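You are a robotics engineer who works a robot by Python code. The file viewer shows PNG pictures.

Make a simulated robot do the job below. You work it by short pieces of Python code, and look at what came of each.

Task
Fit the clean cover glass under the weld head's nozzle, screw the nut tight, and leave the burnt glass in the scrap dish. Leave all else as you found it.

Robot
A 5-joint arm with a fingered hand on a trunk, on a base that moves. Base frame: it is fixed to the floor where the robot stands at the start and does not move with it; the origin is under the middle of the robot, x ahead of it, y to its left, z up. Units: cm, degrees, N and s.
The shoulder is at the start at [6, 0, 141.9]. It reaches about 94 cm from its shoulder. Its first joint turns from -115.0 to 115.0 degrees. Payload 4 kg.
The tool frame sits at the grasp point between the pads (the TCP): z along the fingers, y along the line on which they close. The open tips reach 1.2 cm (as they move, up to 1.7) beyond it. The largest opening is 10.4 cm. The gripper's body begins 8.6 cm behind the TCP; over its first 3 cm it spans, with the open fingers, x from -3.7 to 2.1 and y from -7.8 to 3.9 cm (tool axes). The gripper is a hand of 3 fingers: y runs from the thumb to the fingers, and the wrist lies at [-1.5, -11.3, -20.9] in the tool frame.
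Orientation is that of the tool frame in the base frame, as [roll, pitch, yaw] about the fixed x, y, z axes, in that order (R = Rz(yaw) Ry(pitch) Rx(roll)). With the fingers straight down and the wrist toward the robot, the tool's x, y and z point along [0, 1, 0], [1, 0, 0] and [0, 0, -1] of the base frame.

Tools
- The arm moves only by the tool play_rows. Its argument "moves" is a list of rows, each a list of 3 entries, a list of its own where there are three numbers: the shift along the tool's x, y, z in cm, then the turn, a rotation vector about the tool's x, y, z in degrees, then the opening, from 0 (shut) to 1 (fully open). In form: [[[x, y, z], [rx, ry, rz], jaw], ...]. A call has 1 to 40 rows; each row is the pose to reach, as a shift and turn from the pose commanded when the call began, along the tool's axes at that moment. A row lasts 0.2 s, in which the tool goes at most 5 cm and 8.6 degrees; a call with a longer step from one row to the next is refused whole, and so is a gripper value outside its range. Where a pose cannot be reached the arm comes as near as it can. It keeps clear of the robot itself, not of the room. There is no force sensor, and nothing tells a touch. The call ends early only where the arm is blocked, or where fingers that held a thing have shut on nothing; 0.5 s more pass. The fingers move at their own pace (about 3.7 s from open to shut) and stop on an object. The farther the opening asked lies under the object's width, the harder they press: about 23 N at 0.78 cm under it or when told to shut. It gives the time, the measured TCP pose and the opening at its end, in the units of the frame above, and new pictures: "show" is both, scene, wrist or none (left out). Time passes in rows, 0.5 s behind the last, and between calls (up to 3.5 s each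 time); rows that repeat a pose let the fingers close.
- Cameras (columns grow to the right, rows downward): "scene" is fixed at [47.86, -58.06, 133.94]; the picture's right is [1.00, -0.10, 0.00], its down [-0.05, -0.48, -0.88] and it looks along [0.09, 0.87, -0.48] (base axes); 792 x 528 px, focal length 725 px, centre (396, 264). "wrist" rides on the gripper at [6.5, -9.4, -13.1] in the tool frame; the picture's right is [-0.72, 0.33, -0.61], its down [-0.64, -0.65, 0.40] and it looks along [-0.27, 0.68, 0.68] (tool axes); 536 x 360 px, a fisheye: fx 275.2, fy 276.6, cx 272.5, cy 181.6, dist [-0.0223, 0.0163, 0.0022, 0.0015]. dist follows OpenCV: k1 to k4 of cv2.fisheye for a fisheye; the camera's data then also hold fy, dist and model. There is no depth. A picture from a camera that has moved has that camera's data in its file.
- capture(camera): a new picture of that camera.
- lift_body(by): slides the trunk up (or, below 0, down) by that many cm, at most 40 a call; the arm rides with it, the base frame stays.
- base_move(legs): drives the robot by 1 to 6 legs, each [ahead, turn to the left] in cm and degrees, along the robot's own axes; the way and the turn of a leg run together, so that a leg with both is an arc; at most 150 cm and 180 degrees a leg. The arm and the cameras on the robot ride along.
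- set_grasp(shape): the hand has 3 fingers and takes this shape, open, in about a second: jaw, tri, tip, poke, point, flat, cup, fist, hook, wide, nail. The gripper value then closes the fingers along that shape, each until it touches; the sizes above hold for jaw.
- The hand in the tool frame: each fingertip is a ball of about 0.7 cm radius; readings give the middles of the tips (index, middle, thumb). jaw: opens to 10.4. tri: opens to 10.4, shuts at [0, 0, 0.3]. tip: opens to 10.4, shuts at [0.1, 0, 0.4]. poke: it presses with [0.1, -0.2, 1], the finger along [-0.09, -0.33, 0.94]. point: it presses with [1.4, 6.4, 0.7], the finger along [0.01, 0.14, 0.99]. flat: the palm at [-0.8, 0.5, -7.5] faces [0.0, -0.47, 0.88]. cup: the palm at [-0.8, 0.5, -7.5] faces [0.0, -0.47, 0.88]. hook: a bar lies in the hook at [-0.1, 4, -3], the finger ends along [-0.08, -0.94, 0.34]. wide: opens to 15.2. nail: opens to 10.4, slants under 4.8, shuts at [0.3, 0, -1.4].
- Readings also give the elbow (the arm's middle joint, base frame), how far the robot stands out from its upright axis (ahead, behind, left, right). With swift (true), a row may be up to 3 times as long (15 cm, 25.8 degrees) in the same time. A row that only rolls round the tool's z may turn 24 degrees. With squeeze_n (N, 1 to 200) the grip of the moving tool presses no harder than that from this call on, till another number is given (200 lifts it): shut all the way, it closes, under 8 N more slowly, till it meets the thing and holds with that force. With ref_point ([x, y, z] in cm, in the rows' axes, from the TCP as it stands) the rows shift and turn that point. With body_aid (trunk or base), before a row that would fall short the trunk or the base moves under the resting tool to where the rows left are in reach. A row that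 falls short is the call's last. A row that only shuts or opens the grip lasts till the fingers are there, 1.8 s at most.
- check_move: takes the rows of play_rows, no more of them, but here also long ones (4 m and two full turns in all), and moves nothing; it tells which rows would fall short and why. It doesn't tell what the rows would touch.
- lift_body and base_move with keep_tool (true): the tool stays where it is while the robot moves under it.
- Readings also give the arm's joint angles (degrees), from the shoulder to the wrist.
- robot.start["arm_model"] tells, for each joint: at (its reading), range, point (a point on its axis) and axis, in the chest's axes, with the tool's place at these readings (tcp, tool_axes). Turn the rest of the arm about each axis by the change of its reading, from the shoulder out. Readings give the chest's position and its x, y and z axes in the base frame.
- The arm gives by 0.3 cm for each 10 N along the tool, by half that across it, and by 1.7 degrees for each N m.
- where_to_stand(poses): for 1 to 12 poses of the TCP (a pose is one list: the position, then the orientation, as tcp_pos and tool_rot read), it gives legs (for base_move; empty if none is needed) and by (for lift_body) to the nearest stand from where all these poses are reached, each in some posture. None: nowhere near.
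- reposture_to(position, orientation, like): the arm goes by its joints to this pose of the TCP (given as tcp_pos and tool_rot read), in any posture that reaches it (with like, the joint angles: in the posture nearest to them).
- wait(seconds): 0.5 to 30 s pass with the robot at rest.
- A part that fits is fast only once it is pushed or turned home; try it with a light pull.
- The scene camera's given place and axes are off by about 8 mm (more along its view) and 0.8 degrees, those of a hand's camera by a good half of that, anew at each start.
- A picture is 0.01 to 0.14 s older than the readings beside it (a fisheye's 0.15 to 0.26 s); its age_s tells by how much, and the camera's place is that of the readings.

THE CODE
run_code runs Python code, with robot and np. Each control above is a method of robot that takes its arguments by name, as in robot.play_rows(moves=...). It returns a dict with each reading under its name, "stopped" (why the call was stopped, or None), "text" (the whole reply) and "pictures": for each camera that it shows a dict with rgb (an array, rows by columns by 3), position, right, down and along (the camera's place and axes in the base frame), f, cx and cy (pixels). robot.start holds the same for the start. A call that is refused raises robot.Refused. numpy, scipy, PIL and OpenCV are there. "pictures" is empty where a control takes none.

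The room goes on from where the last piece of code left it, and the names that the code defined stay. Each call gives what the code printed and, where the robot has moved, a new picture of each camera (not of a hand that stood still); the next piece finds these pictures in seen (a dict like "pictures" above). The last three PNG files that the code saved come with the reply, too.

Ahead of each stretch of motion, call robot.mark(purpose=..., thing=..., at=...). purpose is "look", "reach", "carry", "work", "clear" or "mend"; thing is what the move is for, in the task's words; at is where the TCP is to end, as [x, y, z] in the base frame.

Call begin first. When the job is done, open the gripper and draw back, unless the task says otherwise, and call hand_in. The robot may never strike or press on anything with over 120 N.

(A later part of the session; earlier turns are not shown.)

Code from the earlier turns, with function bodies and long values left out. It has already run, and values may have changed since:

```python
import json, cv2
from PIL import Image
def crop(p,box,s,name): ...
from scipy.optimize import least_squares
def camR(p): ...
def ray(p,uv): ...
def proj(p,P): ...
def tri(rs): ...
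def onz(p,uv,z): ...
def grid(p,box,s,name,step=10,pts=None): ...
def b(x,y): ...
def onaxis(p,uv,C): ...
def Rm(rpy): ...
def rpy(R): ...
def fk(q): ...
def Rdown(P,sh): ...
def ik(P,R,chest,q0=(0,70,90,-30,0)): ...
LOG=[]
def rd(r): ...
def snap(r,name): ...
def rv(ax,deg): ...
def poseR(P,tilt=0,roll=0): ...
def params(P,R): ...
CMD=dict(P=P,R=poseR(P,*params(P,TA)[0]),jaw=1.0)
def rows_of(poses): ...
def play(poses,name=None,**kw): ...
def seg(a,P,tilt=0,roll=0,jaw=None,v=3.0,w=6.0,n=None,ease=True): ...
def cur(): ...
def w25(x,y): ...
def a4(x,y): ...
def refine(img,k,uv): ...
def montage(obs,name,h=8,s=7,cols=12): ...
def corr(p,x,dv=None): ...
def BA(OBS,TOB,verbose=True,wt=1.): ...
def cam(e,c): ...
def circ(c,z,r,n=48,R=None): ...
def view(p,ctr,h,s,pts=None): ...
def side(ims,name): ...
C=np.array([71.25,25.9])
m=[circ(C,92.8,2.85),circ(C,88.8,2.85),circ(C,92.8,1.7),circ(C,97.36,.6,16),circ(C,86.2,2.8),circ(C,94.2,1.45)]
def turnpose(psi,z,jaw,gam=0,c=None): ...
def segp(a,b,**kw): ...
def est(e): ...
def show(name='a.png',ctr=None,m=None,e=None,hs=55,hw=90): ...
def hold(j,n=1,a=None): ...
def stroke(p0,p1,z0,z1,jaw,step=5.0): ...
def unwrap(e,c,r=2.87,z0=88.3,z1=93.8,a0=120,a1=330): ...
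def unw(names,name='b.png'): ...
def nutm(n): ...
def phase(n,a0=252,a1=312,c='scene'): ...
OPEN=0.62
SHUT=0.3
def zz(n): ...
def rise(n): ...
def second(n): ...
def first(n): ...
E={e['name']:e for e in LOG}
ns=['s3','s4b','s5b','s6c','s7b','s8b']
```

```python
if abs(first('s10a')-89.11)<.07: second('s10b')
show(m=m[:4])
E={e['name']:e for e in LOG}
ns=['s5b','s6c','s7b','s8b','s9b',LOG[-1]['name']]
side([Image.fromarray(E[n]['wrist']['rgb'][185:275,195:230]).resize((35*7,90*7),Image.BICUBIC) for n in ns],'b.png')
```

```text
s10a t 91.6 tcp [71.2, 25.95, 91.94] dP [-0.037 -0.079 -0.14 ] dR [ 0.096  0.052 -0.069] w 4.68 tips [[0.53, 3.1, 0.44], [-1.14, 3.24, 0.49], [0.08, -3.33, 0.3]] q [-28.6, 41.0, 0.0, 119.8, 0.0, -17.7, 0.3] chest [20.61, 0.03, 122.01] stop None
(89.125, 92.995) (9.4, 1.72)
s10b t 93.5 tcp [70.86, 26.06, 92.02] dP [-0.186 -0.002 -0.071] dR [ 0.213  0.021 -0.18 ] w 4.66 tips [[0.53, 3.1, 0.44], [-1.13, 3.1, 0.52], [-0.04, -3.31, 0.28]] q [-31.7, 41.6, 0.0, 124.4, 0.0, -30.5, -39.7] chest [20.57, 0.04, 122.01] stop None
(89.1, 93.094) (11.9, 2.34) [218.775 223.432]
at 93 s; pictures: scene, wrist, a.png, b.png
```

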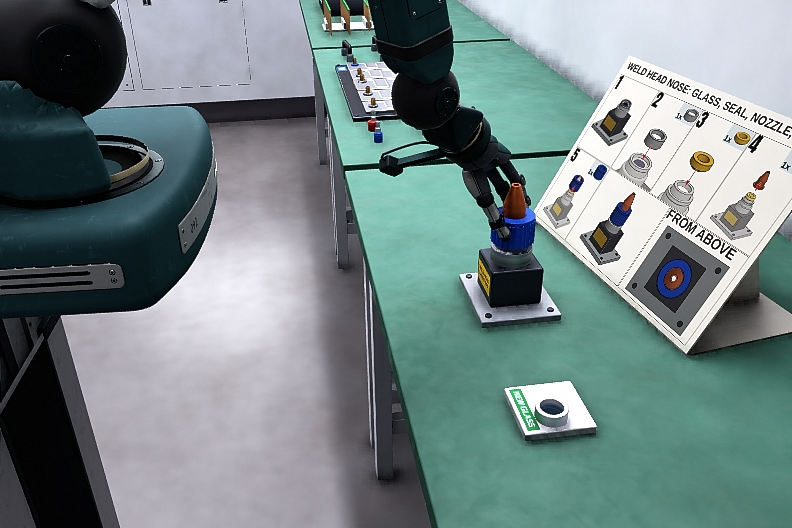

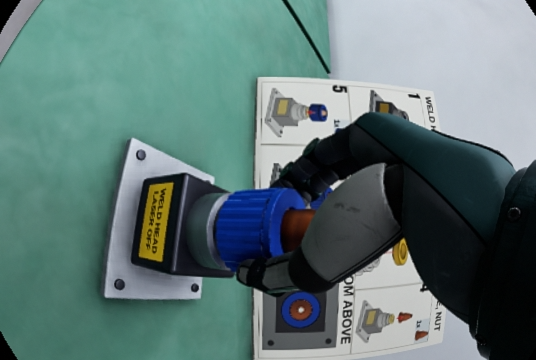

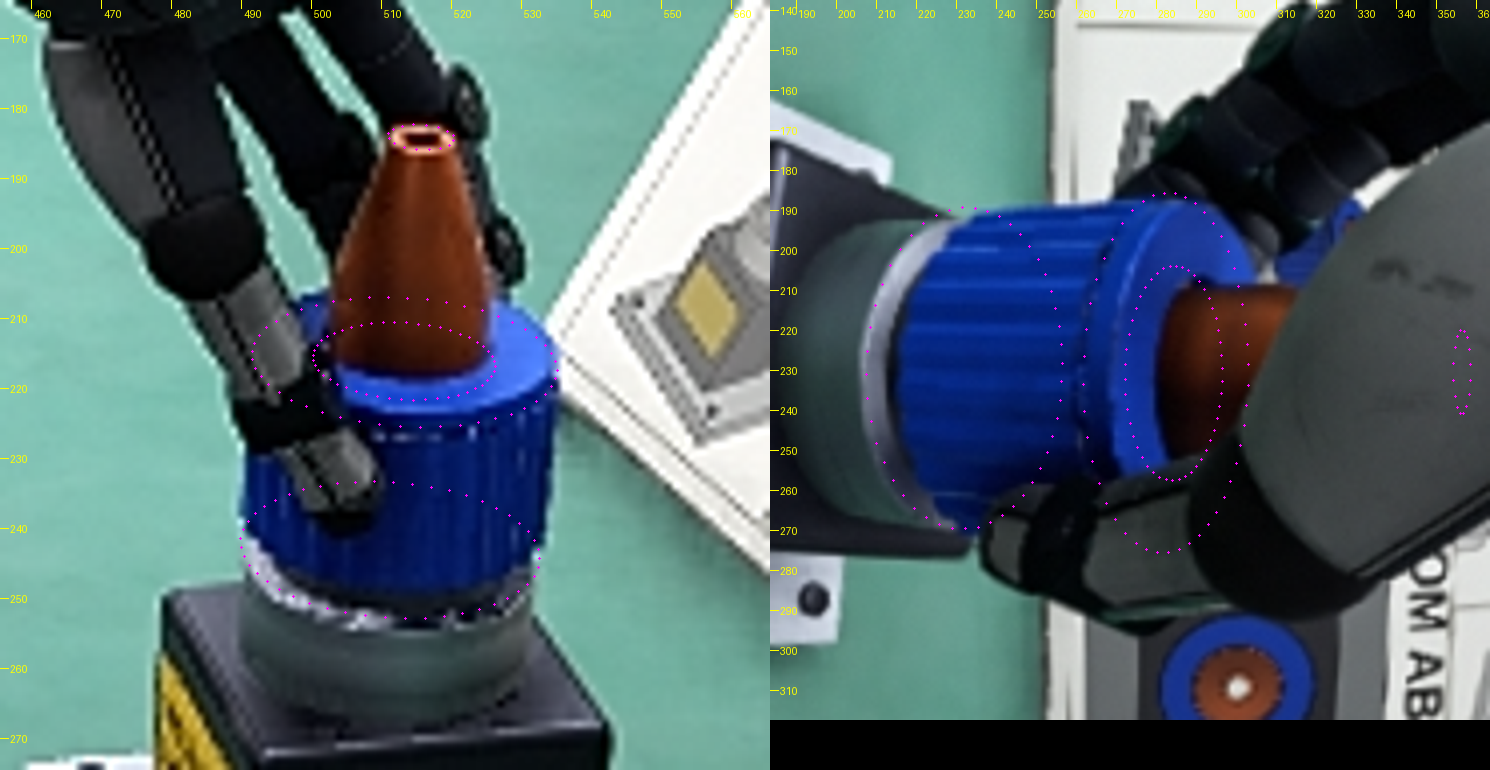

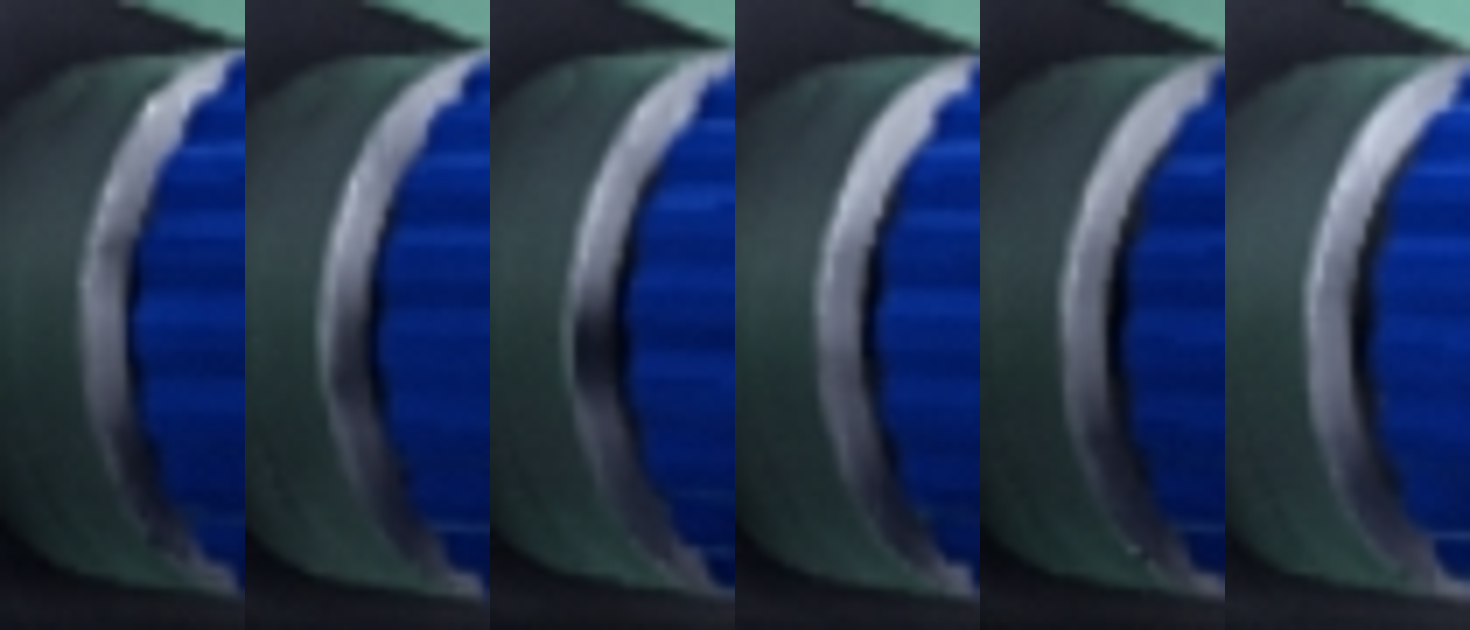

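```python
if abs(first('s11a')-89.14)<.07: second('s11b')
show(m=m[:4])
```

```text
s11a t 100.1 tcp [71.19, 25.87, 92.04] dP [-0.047 -0.159 -0.04 ] dR [ 0.008  0.005 -0.169] w 4.79 tips [[0.63, 3.16, 0.33], [-1.11, 3.27, 0.44], [-0.08, -3.3, 0.28]] q [-28.6, 41.0, 0.0, 119.9, 0.0, -17.8, 0.3] chest [20.61, -0.01, 122.01] stop None
(89.153, 93.086) (14.7, 2.01)
s11b t 101.8 tcp [70.94, 25.94, 92.09] dP [-0.106 -0.122 -0.001] dR [-0.164 -0.121 -0.015] w 4.78 tips [[0.6, 3.15, 0.34], [-1.07, 3.11, 0.49], [0.09, -3.46, 0.27]] q [-31.7, 41.6, 0.0, 124.3, 0.0, -30.6, -40.0] chest [20.61, -0.0, 122.01] stop None
(89.109, 93.127) (3.1, 2.39) [218.485 223.182]
at 102 s; pictures: scene, wrist, a.png
```

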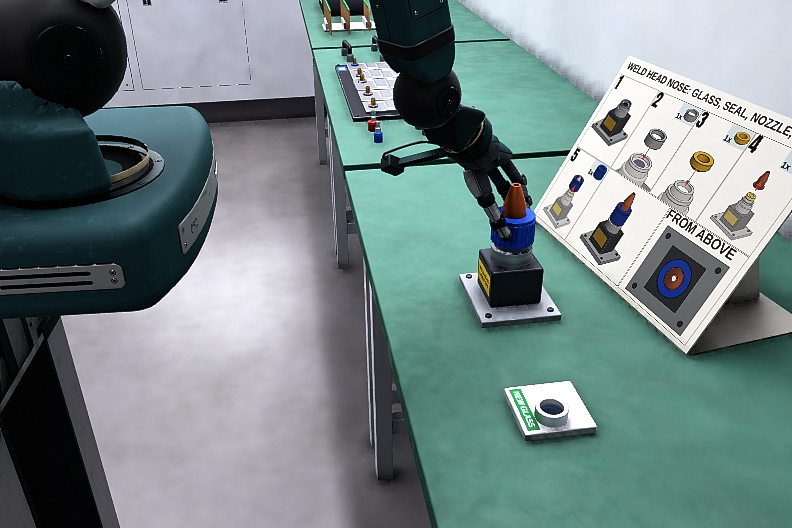

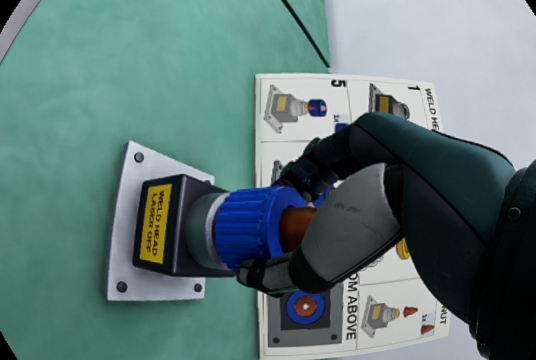

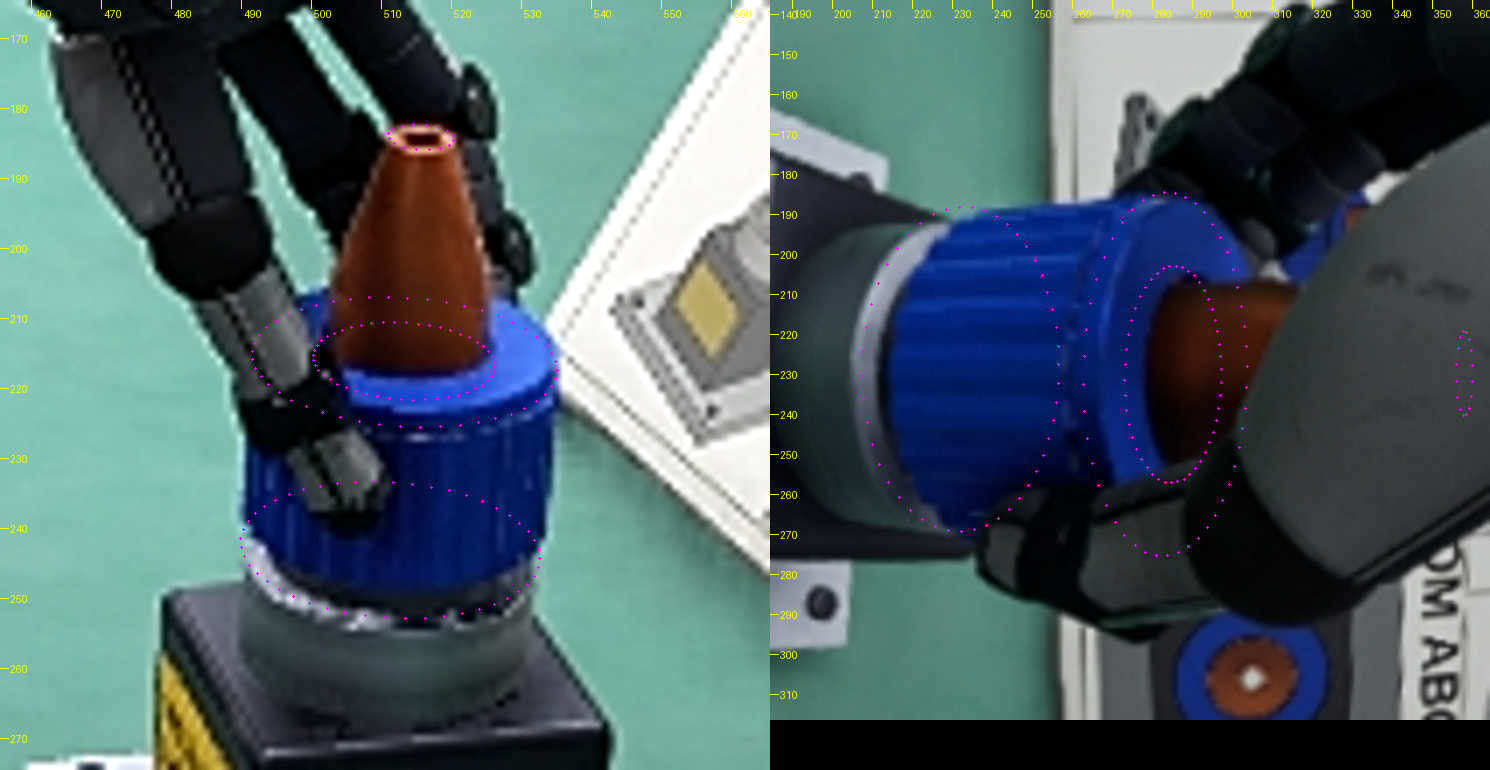

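```python
play(hold(OPEN,1)+stroke(34,-18,91.85,91.55,OPEN,step=5.2)+hold(SHUT,2,turnpose(-18,91.55,0))+stroke(-18,0,91.55,91.9,SHUT,step=5.2),'s12a'); print(zz('s12a'),phase('s12a'))
show(m=m[:4])
```

```text
s12a t 107.2 tcp [71.19, 25.94, 92.06] dP [-0.047 -0.089 -0.17 ] dR [-0.087  0.18  -0.169] w 4.81 tips [[0.6, 3.15, 0.34], [-1.06, 3.09, 0.46], [0.11, -3.26, 0.27]] q [-28.5, 40.8, 0.0, 119.9, 0.0, -17.6, 0.1] chest [20.64, 0.06, 122.0] stop None
(89.161, 93.085) (4.6, 1.99)
at 107 s; pictures: scene, wrist, a.png
```

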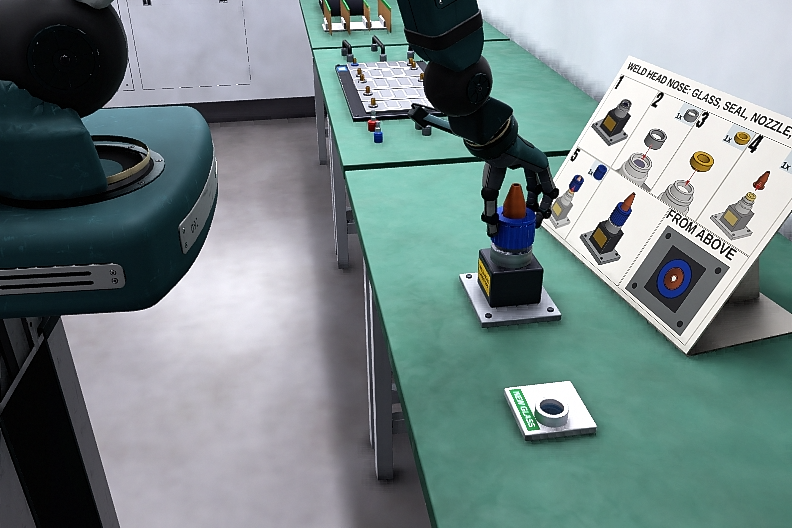

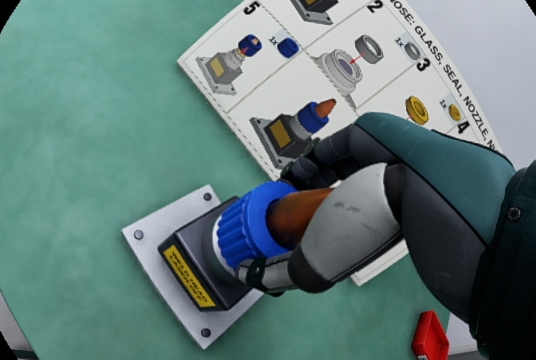

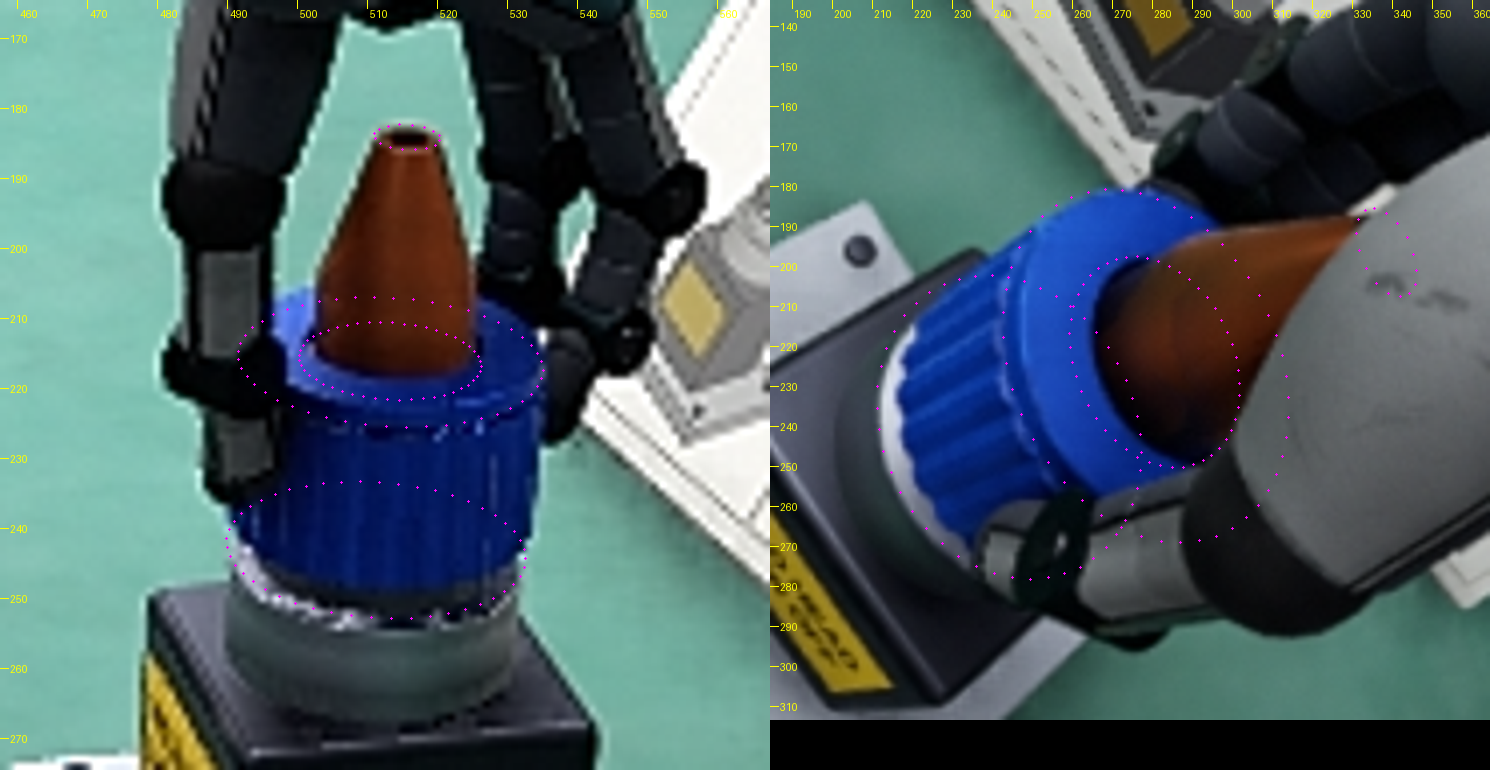

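```python
play(stroke(0,15,91.9,91.95,SHUT,step=5.2),'s12b'); z=zz('s12b'); print(z,phase('s12b'))
if abs(z[0]-89.15)<.07:
    play(stroke(15,34,91.95,92.0,SHUT,step=5.2),'s12c'); print(zz('s12c'),phase('s12c'),rise('s12c'))
show(m=m[:4])
```

```text
s12b t 108.1 tcp [71.14, 26.01, 92.05] dP [-0.024 -0.054 -0.203] dR [-0.358  0.203 -0.143] w 4.73 tips [[0.6, 3.15, 0.34], [-1.06, 3.09, 0.46], [0.11, -3.43, 0.26]] q [-29.9, 40.7, 0.0, 120.2, 0.0, -18.9, -17.1] chest [20.61, 0.04, 122.01] stop None
(89.167, 93.128) (4.7, 1.92)
s12c t 109.3 tcp [70.94, 26.11, 92.15] dP [-0.106  0.048 -0.091] dR [-0.085 -0.162 -0.069] w 4.79 tips [[0.6, 3.15, 0.34], [-1.06, 3.09, 0.46], [0.11, -3.43, 0.26]] q [-31.7, 41.4, 0.0, 124.4, 0.0, -30.4, -39.9] chest [20.58, 0.02, 122.01] stop None
(89.141, 93.192) (8.3, 1.82) [218.457 222.792]
at 109 s; pictures: scene, wrist, a.png
```

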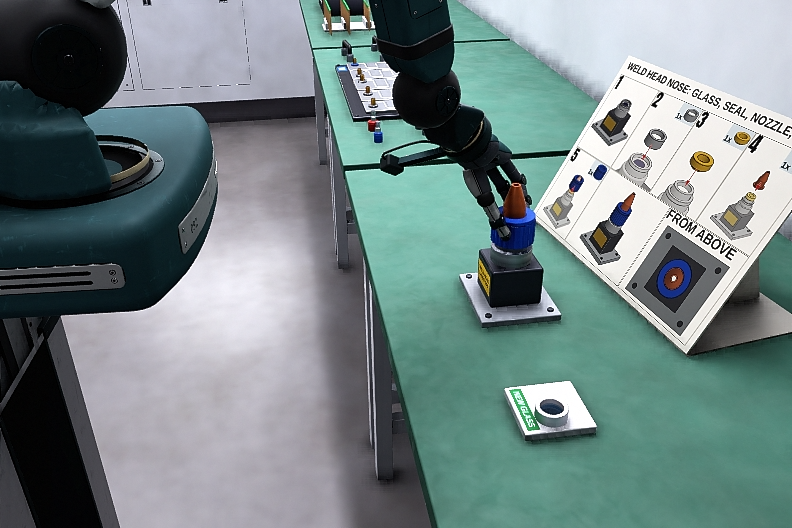

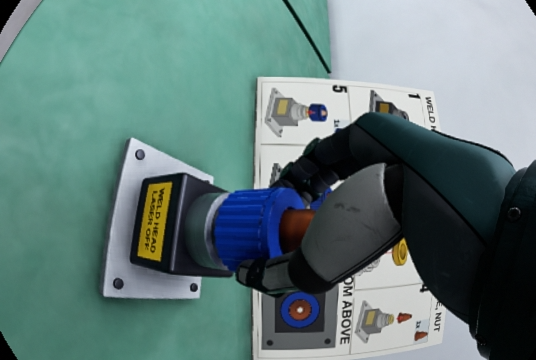

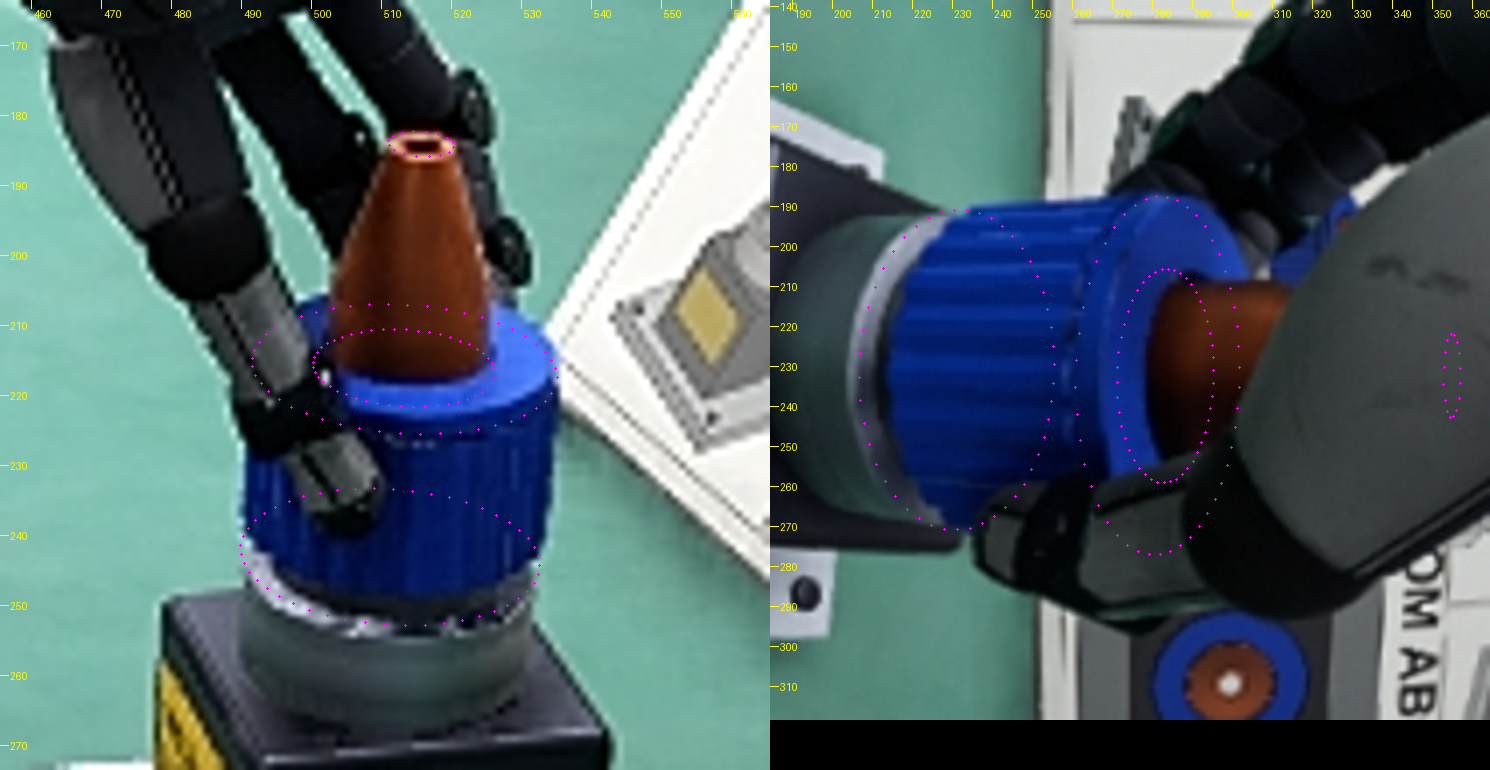

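```python
DZ=0.15
def second(n):
    play(stroke(0,34,91.75+DZ,91.85+DZ,SHUT,step=5.2),n); z=zz(n); print(z,phase(n),rise(n)); return z[0]+.035
def first(n):
    play(hold(OPEN,1)+stroke(34,-34,91.85+DZ,91.4+DZ,OPEN,step=5.2)+hold(SHUT,2,turnpose(-34,91.4+DZ,0))+stroke(-34,0,91.4+DZ,91.75+DZ,SHUT,step=5.2),n); z=zz(n); print(z,phase(n)); return z[0]
last=89.175
for f,n in [(first,'s13a'),(second,'s13b'),(first,'s14a'),(second,'s14b')]:
    z=f(n)
    if abs(z-last-.013)>.06: print('CHANGE'); break
    last=z
show(m=m[:4])
```

```text
s13a t 116.1 tcp [71.27, 25.94, 92.04] dP [ 0.033 -0.089 -0.19 ] dR [ 0.008  0.005 -0.169] w 4.76 tips [[0.6, 3.15, 0.34], [-1.1, 3.22, 0.34], [-0.04, -3.25, 0.28]] q [-28.6, 40.7, 0.0, 119.9, 0.0, -17.7, 0.2] chest [20.6, 0.03, 122.01] stop None
(89.178, 93.101) (8.6, 1.63)
s13b t 117.8 tcp [71.02, 26.11, 92.25] dP [-0.026  0.048  0.009] dR [ 0.041 -0.115 -0.024] w 4.73 tips [[0.6, 3.15, 0.34], [-1.06, 3.13, 0.44], [0.15, -3.29, 0.33]] q [-31.7, 41.3, 0.0, 124.5, 0.0, -30.5, -39.9] chest [20.57, 0.03, 122.01] stop None
(89.18, 93.216) (11.6, 2.56) [218.298 222.518]
s14a t 124.6 tcp [71.22, 25.9, 92.03] dP [-0.017 -0.129 -0.2  ] dR [ 0.144 -0.036 -0.27 ] w 4.76 tips [[0.6, 3.15, 0.34], [-1.19, 3.17, 0.52], [-0.02, -3.34, 0.34]] q [-28.5, 40.7, 0.0, 119.9, 0.0, -17.6, 0.4] chest [20.61, 0.02, 122.01] stop None
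(89.206, 93.166) (14.3, 2.11)
s14b t 126.3 tcp [70.93, 26.0, 92.24] dP [-0.116 -0.062 -0.001] dR [ 0.133  0.062 -0.225] w 4.76 tips [[0.6, 3.15, 0.34], [-1.19, 3.17, 0.52], [-0.01, -3.49, 0.3]] q [-31.7, 41.3, 0.0, 124.4, 0.0, -30.3, -39.7] chest [20.62, 0.01, 122.01] stop None
(89.16, 93.237) (3.4, 2.27) [218.196 222.481]
at 126 s; pictures: scene, wrist, a.png
```

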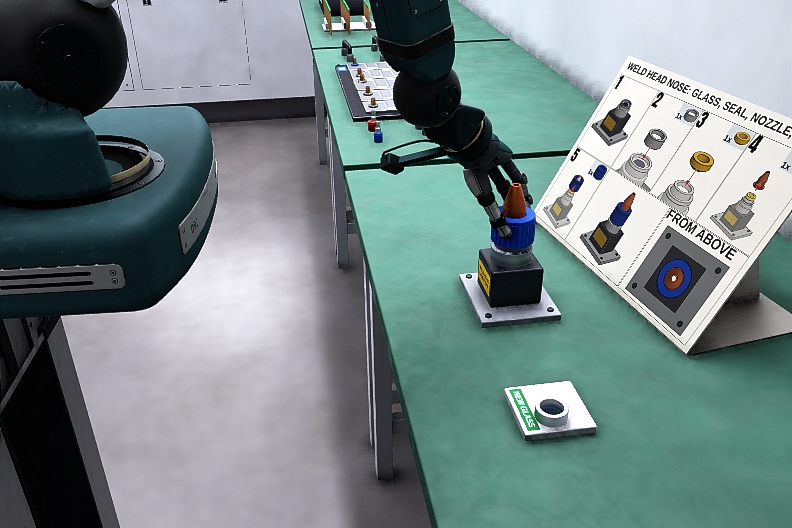

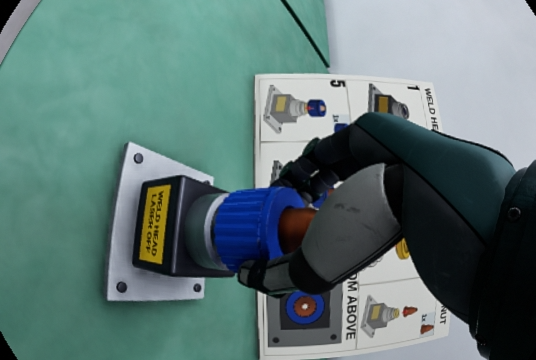

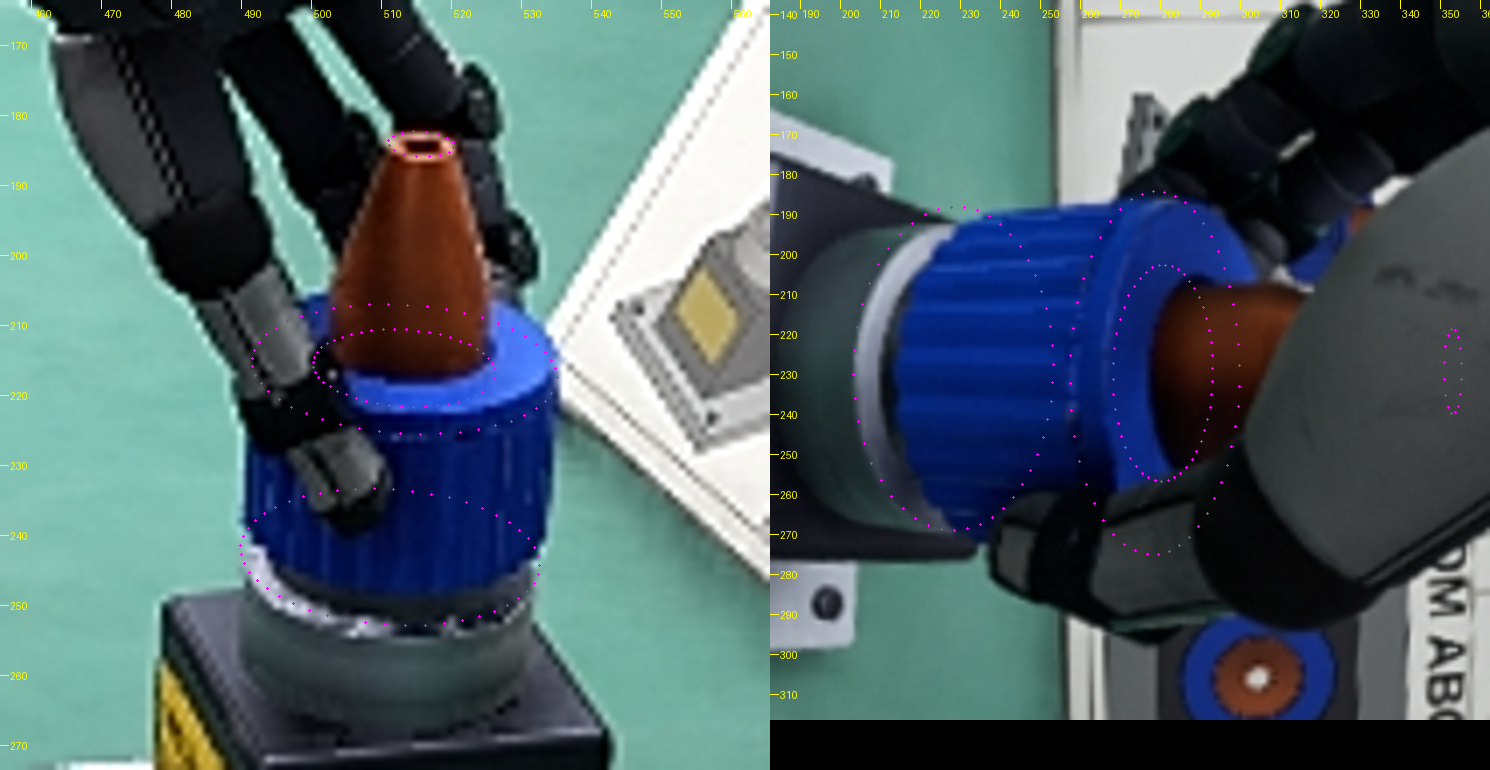

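```python
DZ=0.2; last=89.21
for f,n in [(first,'s15a'),(second,'s15b'),(first,'s16a'),(second,'s16b')]:
    z=f(n)
    if abs(z-last-.013)>.06: print('CHANGE'); break
    last=z
show(m=m[:4])
```

```text
s15a t 133.1 tcp [71.17, 26.01, 92.17] dP [-0.067 -0.019 -0.11 ] dR [-0.12  -0.179  0.031] w 4.84 tips [[0.6, 3.15, 0.34], [-1.19, 3.07, 0.42], [-0.04, -3.31, 0.33]] q [-28.6, 40.7, 0.0, 120.0, 0.0, -17.7, 0.0] chest [20.62, -0.01, 122.01] stop None
(89.241, 93.188) (6.8, 1.78)
s15b t 134.9 tcp [70.99, 25.98, 92.14] dP [-0.056 -0.082 -0.151] dR [ 0.041 -0.115 -0.124] w 4.79 tips [[0.57, 3.04, 0.28], [-1.05, 3.19, 0.43], [-0.07, -3.41, 0.29]] q [-31.7, 41.4, 0.0, 124.4, 0.0, -30.4, -39.9] chest [20.62, -0.19, 121.97] stop None
(89.216, 93.256) (10.8, 2.2) [217.942 222.822]
s16a t 141.6 tcp [71.19, 25.93, 92.19] dP [-0.047 -0.099 -0.09 ] dR [ 0.104 -0.171 -0.07 ] w 4.82 tips [[0.61, 3.08, 0.4], [-1.05, 3.19, 0.43], [0.02, -3.41, 0.31]] q [-28.6, 40.7, 0.0, 120.0, 0.0, -18.0, 0.1] chest [20.59, -0.16, 121.97] stop None
(89.265, 93.161) (14.7, 2.1)
s16b t 143.4 tcp [70.78, 26.02, 92.26] dP [-0.266 -0.042 -0.031] dR [ 0.245 -0.11  -0.135] w 4.8 tips [[0.67, 2.97, 0.23], [-1.23, 3.12, 0.37], [0.14, -3.44, 0.33]] q [-31.7, 41.2, 0.0, 124.5, 0.0, -30.4, -39.7] chest [20.58, -0.15, 121.97] stop None
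(89.228, 93.274) (3.5, 2.18) [217.171 222.46 ]
at 143 s; pictures: scene, wrist, a.png
```

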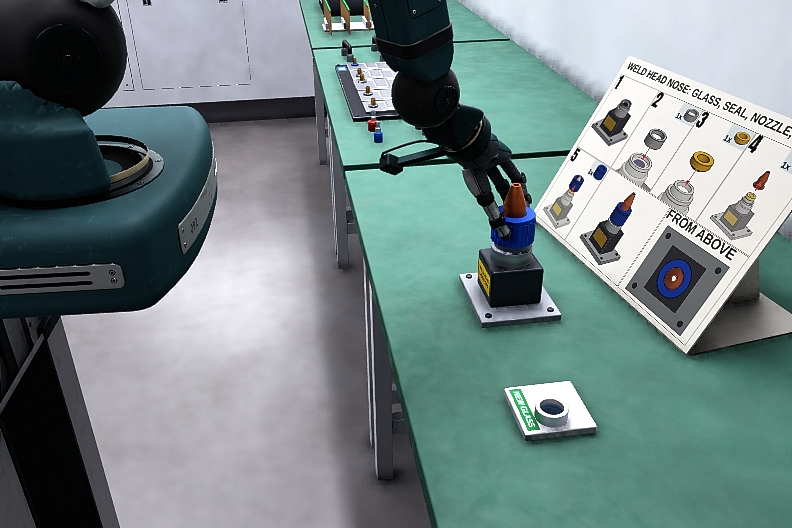

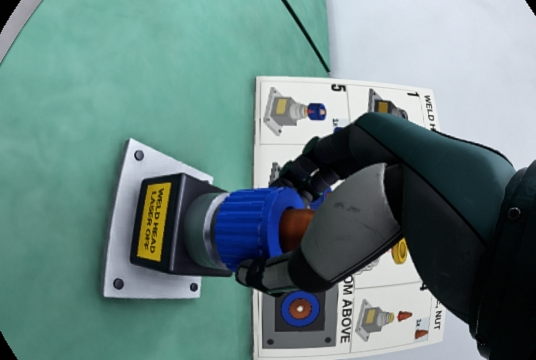

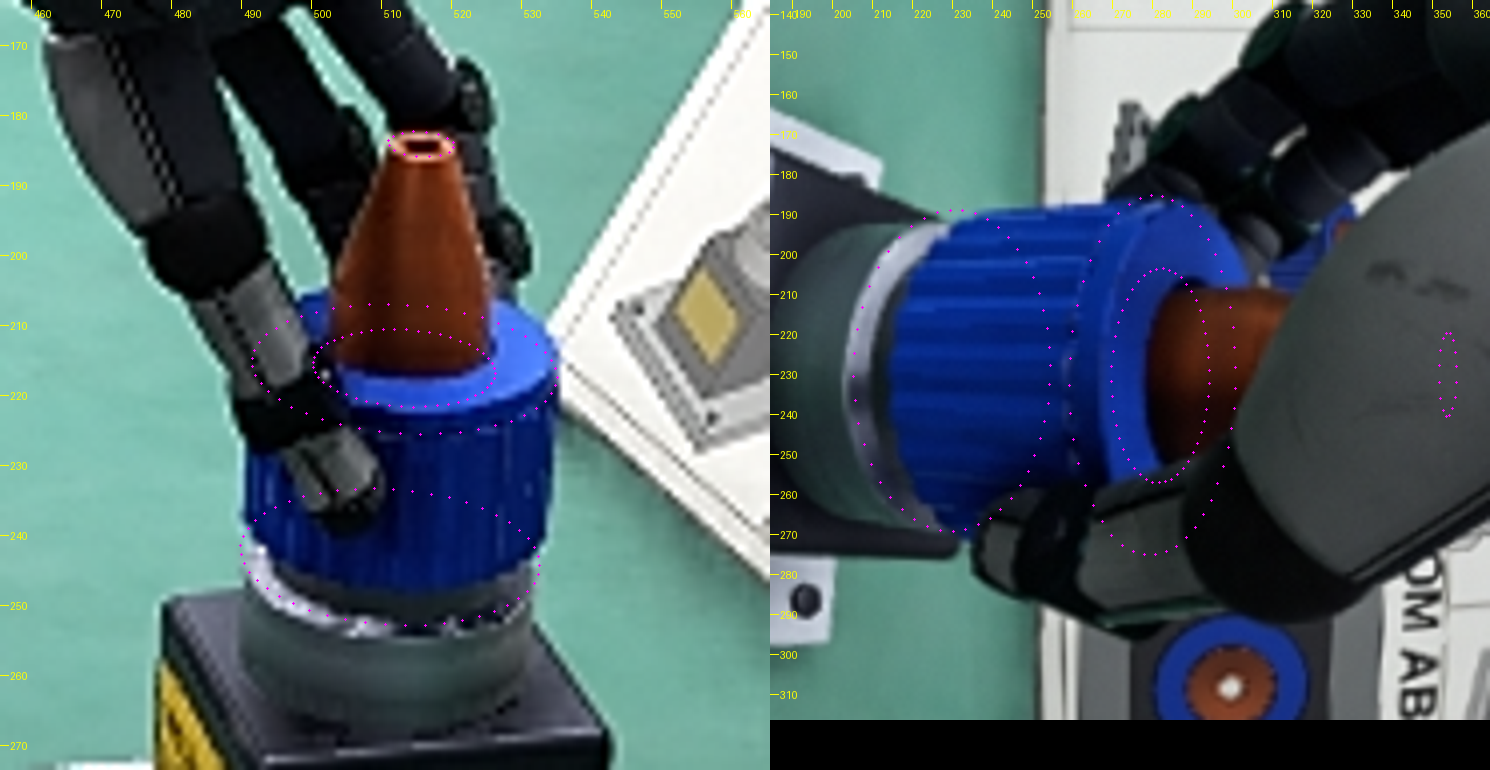

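```python
DZ=0.25; last=89.27
for f,n in [(first,'s17a'),(second,'s17b')]:
    z=f(n)
    if abs(z-last-.013)>.06: print('CHANGE'); break
    last=z
show(m=m[:4])
```

```text
s17a t 150.2 tcp [71.19, 26.07, 92.17] dP [-0.047  0.041 -0.16 ] dR [ 0.184  0.1   -0.169] w 4.78 tips [[0.64, 3.16, 0.39], [-1.1, 3.13, 0.42], [0.14, -3.37, 0.32]] q [-28.6, 40.7, 0.0, 119.9, 0.0, -17.6, 0.4] chest [20.58, -0.06, 121.93] stop None
(89.283, 93.247) (4.8, 1.73)
s17b t 152.0 tcp [70.93, 26.22, 92.54] dP [-0.116  0.158  0.199] dR [-0.131 -0.251  0.131] w 4.77 tips [[0.7, 3.0, 0.39], [-1.1, 3.13, 0.42], [0.01, -3.4, 0.29]] q [-31.7, 41.0, 0.0, 124.5, 0.0, -30.1, -40.1] chest [20.54, -0.01, 121.9] stop None
(89.42, 93.547) (7.8, 1.83) [215.665 223.301]
CHANGE
at 152 s; pictures: scene, wrist, a.png
```

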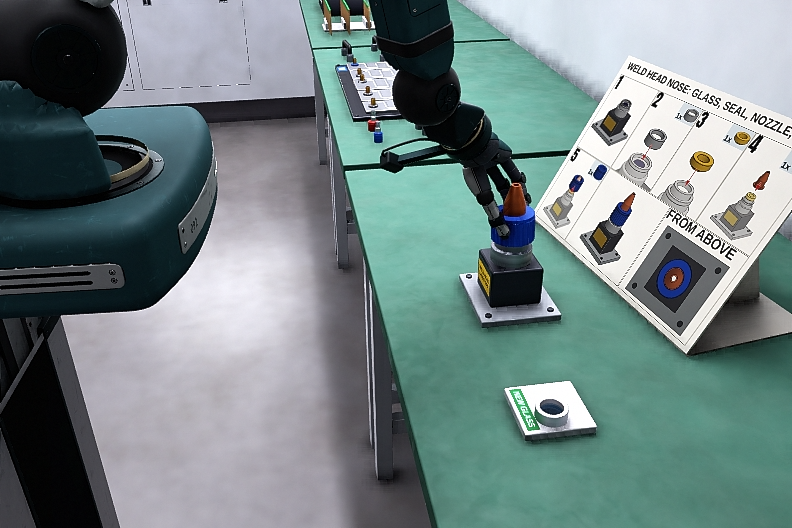

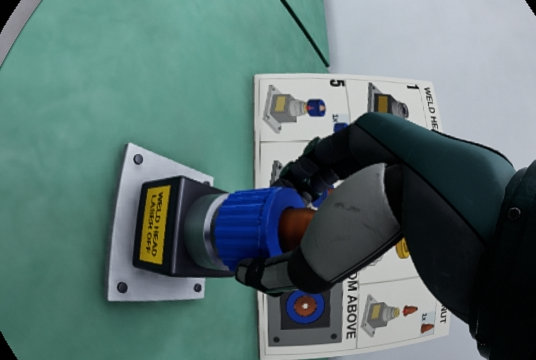

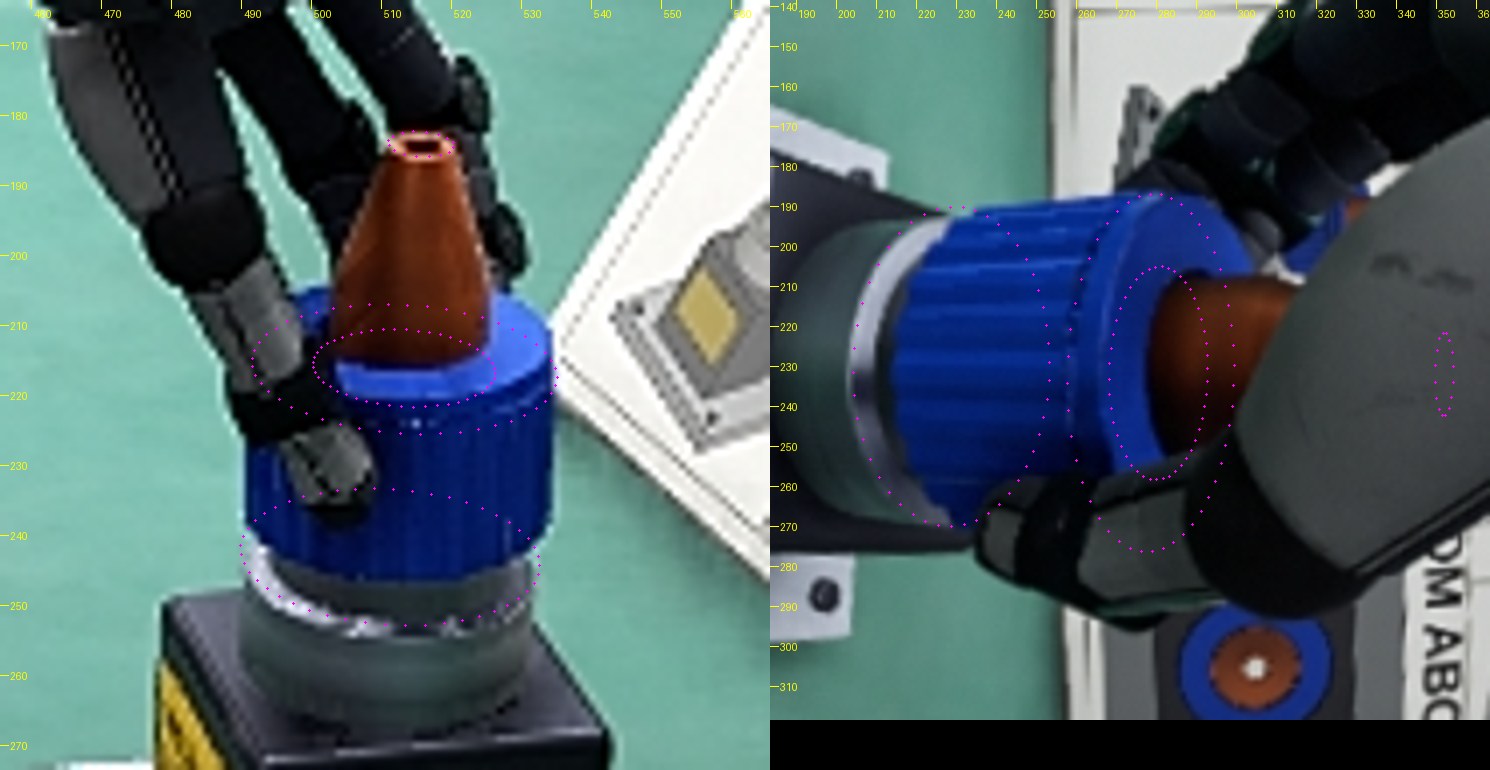

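```python
robot.mark(purpose='carry',thing='nut',at=[80.5,10,83])
ps=[turnpose(p,z,SHUT) for p,z in [(34,92.35),(33,92.65),(32,93.0),(32,93.5),(32,94.2),(32,95.1)]]
play(ps,'nutup1')
show(m=[circ(C,96.3,2.85),circ(C,92.4,2.85),circ(C,97.36,.6,16)],ctr=[*C,93])
```

```text
nutup1 t 153.5 tcp [70.89, 26.01, 95.23] dP [-0.17  -0.055 -0.12 ] dR [ 0.236 -0.137 -0.044] w 4.76 tips [[0.7, 3.0, 0.39], [-0.96, 2.95, 0.44], [-0.15, -3.48, 0.29]] q [-31.5, 36.0, 0.0, 125.2, 0.0, -24.8, -37.3] chest [20.56, -0.05, 121.89] stop None
at 153 s; pictures: scene, wrist, a.png
```

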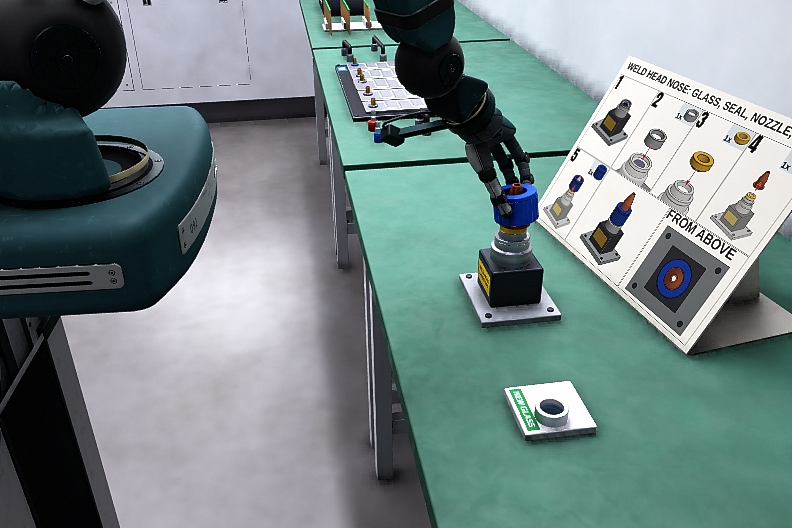

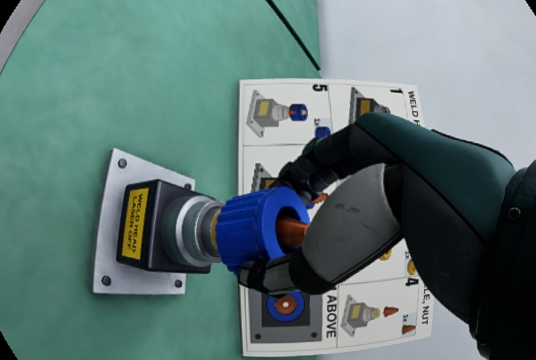

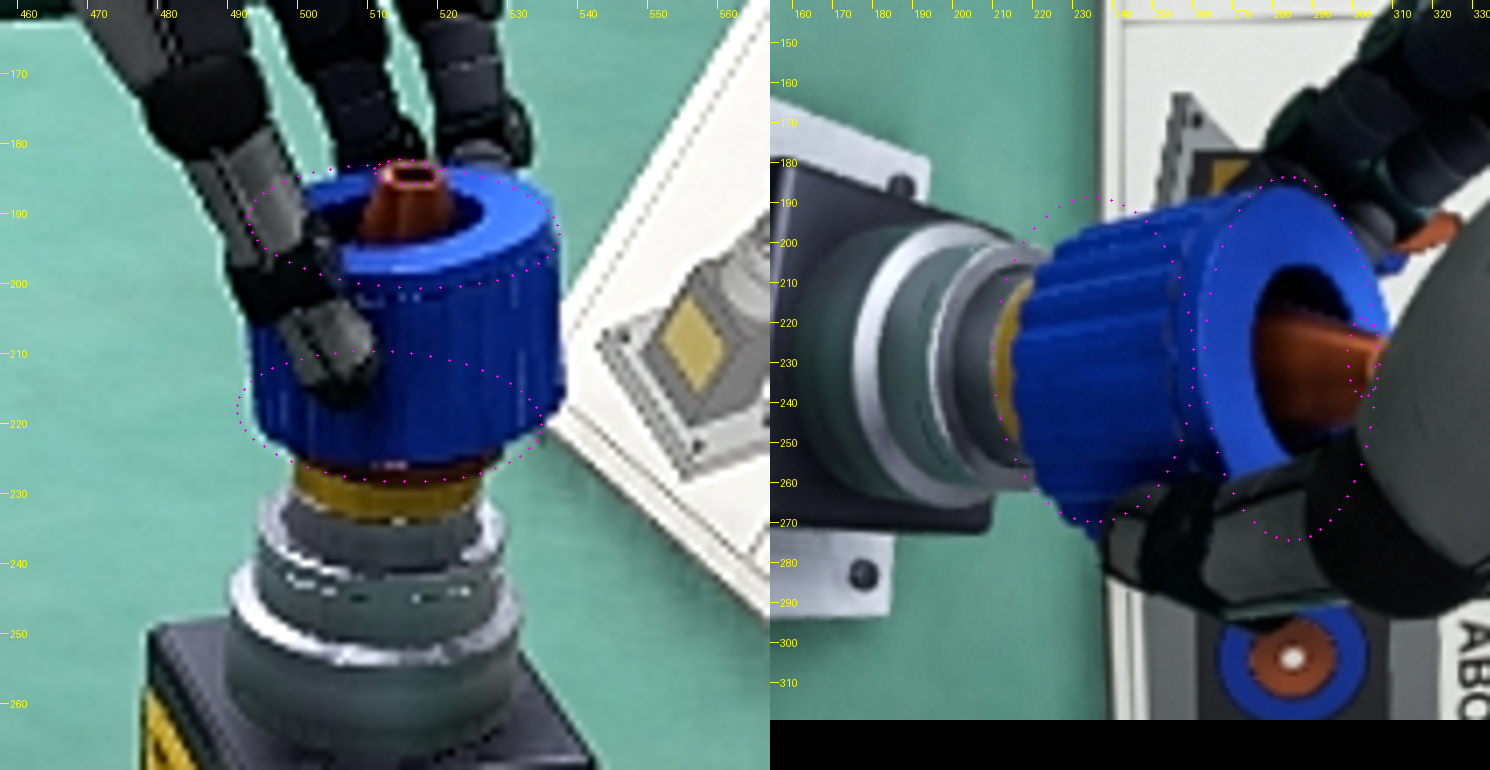

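```python
def ring3(c,ax,h,r,n=48):
    ax=np.array(ax,float);ax/=np.linalg.norm(ax);u=np.cross([0,1,0],ax);u/=np.linalg.norm(u);v=np.cross(ax,u);a=np.linspace(0,2*np.pi,n,endpoint=False)
    return np.array(c)+h*ax+r*(np.outer(np.cos(a),u)+np.outer(np.sin(a),v))
def sdist(poly,pts):
    hull=cv2.convexHull(poly.astype(np.float32),returnPoints=False)[:,0]; Q=poly[hull]; D=np.roll(Q,-1,0)-Q; N=np.c_[D[:,1],-D[:,0]]; N/=np.linalg.norm(N,axis=1)[:,None]
    N*=np.sign(((Q-Q.mean(0))*N).sum(1))[:,None]
    return (pts@N.T-(Q*N).sum(1)).max(1)
def zp(p,ctr,h,s,pts,x0=0):
    u,v=np.round(proj(p,ctr)[0]).astype(int); pts=np.array(pts,float); return np.c_[(pts[:,0]-x0)/s+u-h-.5,pts[:,1]/s+v-h-.5]
def fitpose(items,c0,tilt=True):
    def f(x):
        ax=[x[3],x[4],1] if tilt else [0,0,1]
        return np.concatenate([sdist(proj(p,np.vstack([ring3(x[:3],ax,h,r,72) for h,r in rings])),pts) for p,rings,pts in items])
    r=least_squares(f,list(c0)+([0,0] if tilt else []),loss='soft_l1',diff_step=None); return r.x,np.sqrt(np.mean(r.fun**2))
cs,cw=cam('nutup1','scene'),cam('nutup1','wrist'); ct=[*C,93]
TOP=[(0,2.8)]; BODY=[(0,2.8),(-.45,2.9),(-3.9,2.9)]
items=[(cs,TOP,zp(cs,ct,55,7,[(345,272),(400,275),(470,265),(530,243),(553,212),(535,180),(500,168),(330,180)])),
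(cs,BODY,zp(cs,ct,55,7,[(250,370),(256,420),(290,450),(340,464),(400,467),(470,458),(530,437),(565,395),(560,300)])),
(cw,TOP,zp(cw,ct,90,4,[(1280,186),(1240,205),(1208,265),(1198,330),(1207,405),(1230,470),(1330,208),(1368,260)],770)),
(cw,BODY,zp(cw,ct,90,4,[(1180,207),(1100,228),(1050,255),(1020,310),(1012,370),(1022,440),(1050,495),(1090,535)],770))]
x,res=fitpose(items,[*C,96.5]); print(x,res,np.degrees(np.hypot(*x[3:])))
ax=np.array([x[3],x[4],1]);ax/=np.linalg.norm(ax)
axT=CMD['R'].T@ax; cT=CMD['R'].T@(x[:3]-CMD['P']); print(axT,cT)
def level(P,axT,x0=(0,0)): return least_squares(lambda t:(poseR(P,*t)@axT)[:2],x0).x
tl=level(CMD['P'],axT,(5,-30)); print(tl,params(CMD['P'],CMD['R']))
show(m=[ring3(x[:3],ax,h,r) for h,r in BODY],ctr=ct)
```

```text
[71.241 25.835 96.533 -0.137  0.088] 0.8604479270792886 9.335745876007515
[-0.267  0.009 -0.964] [-0.74  -0.111 -0.962]
[  3.155 -24.41 ] (array([  6.481, -37.384]), np.float64(0.0012400273080313059))
at 153 s; pictures: a.png
```

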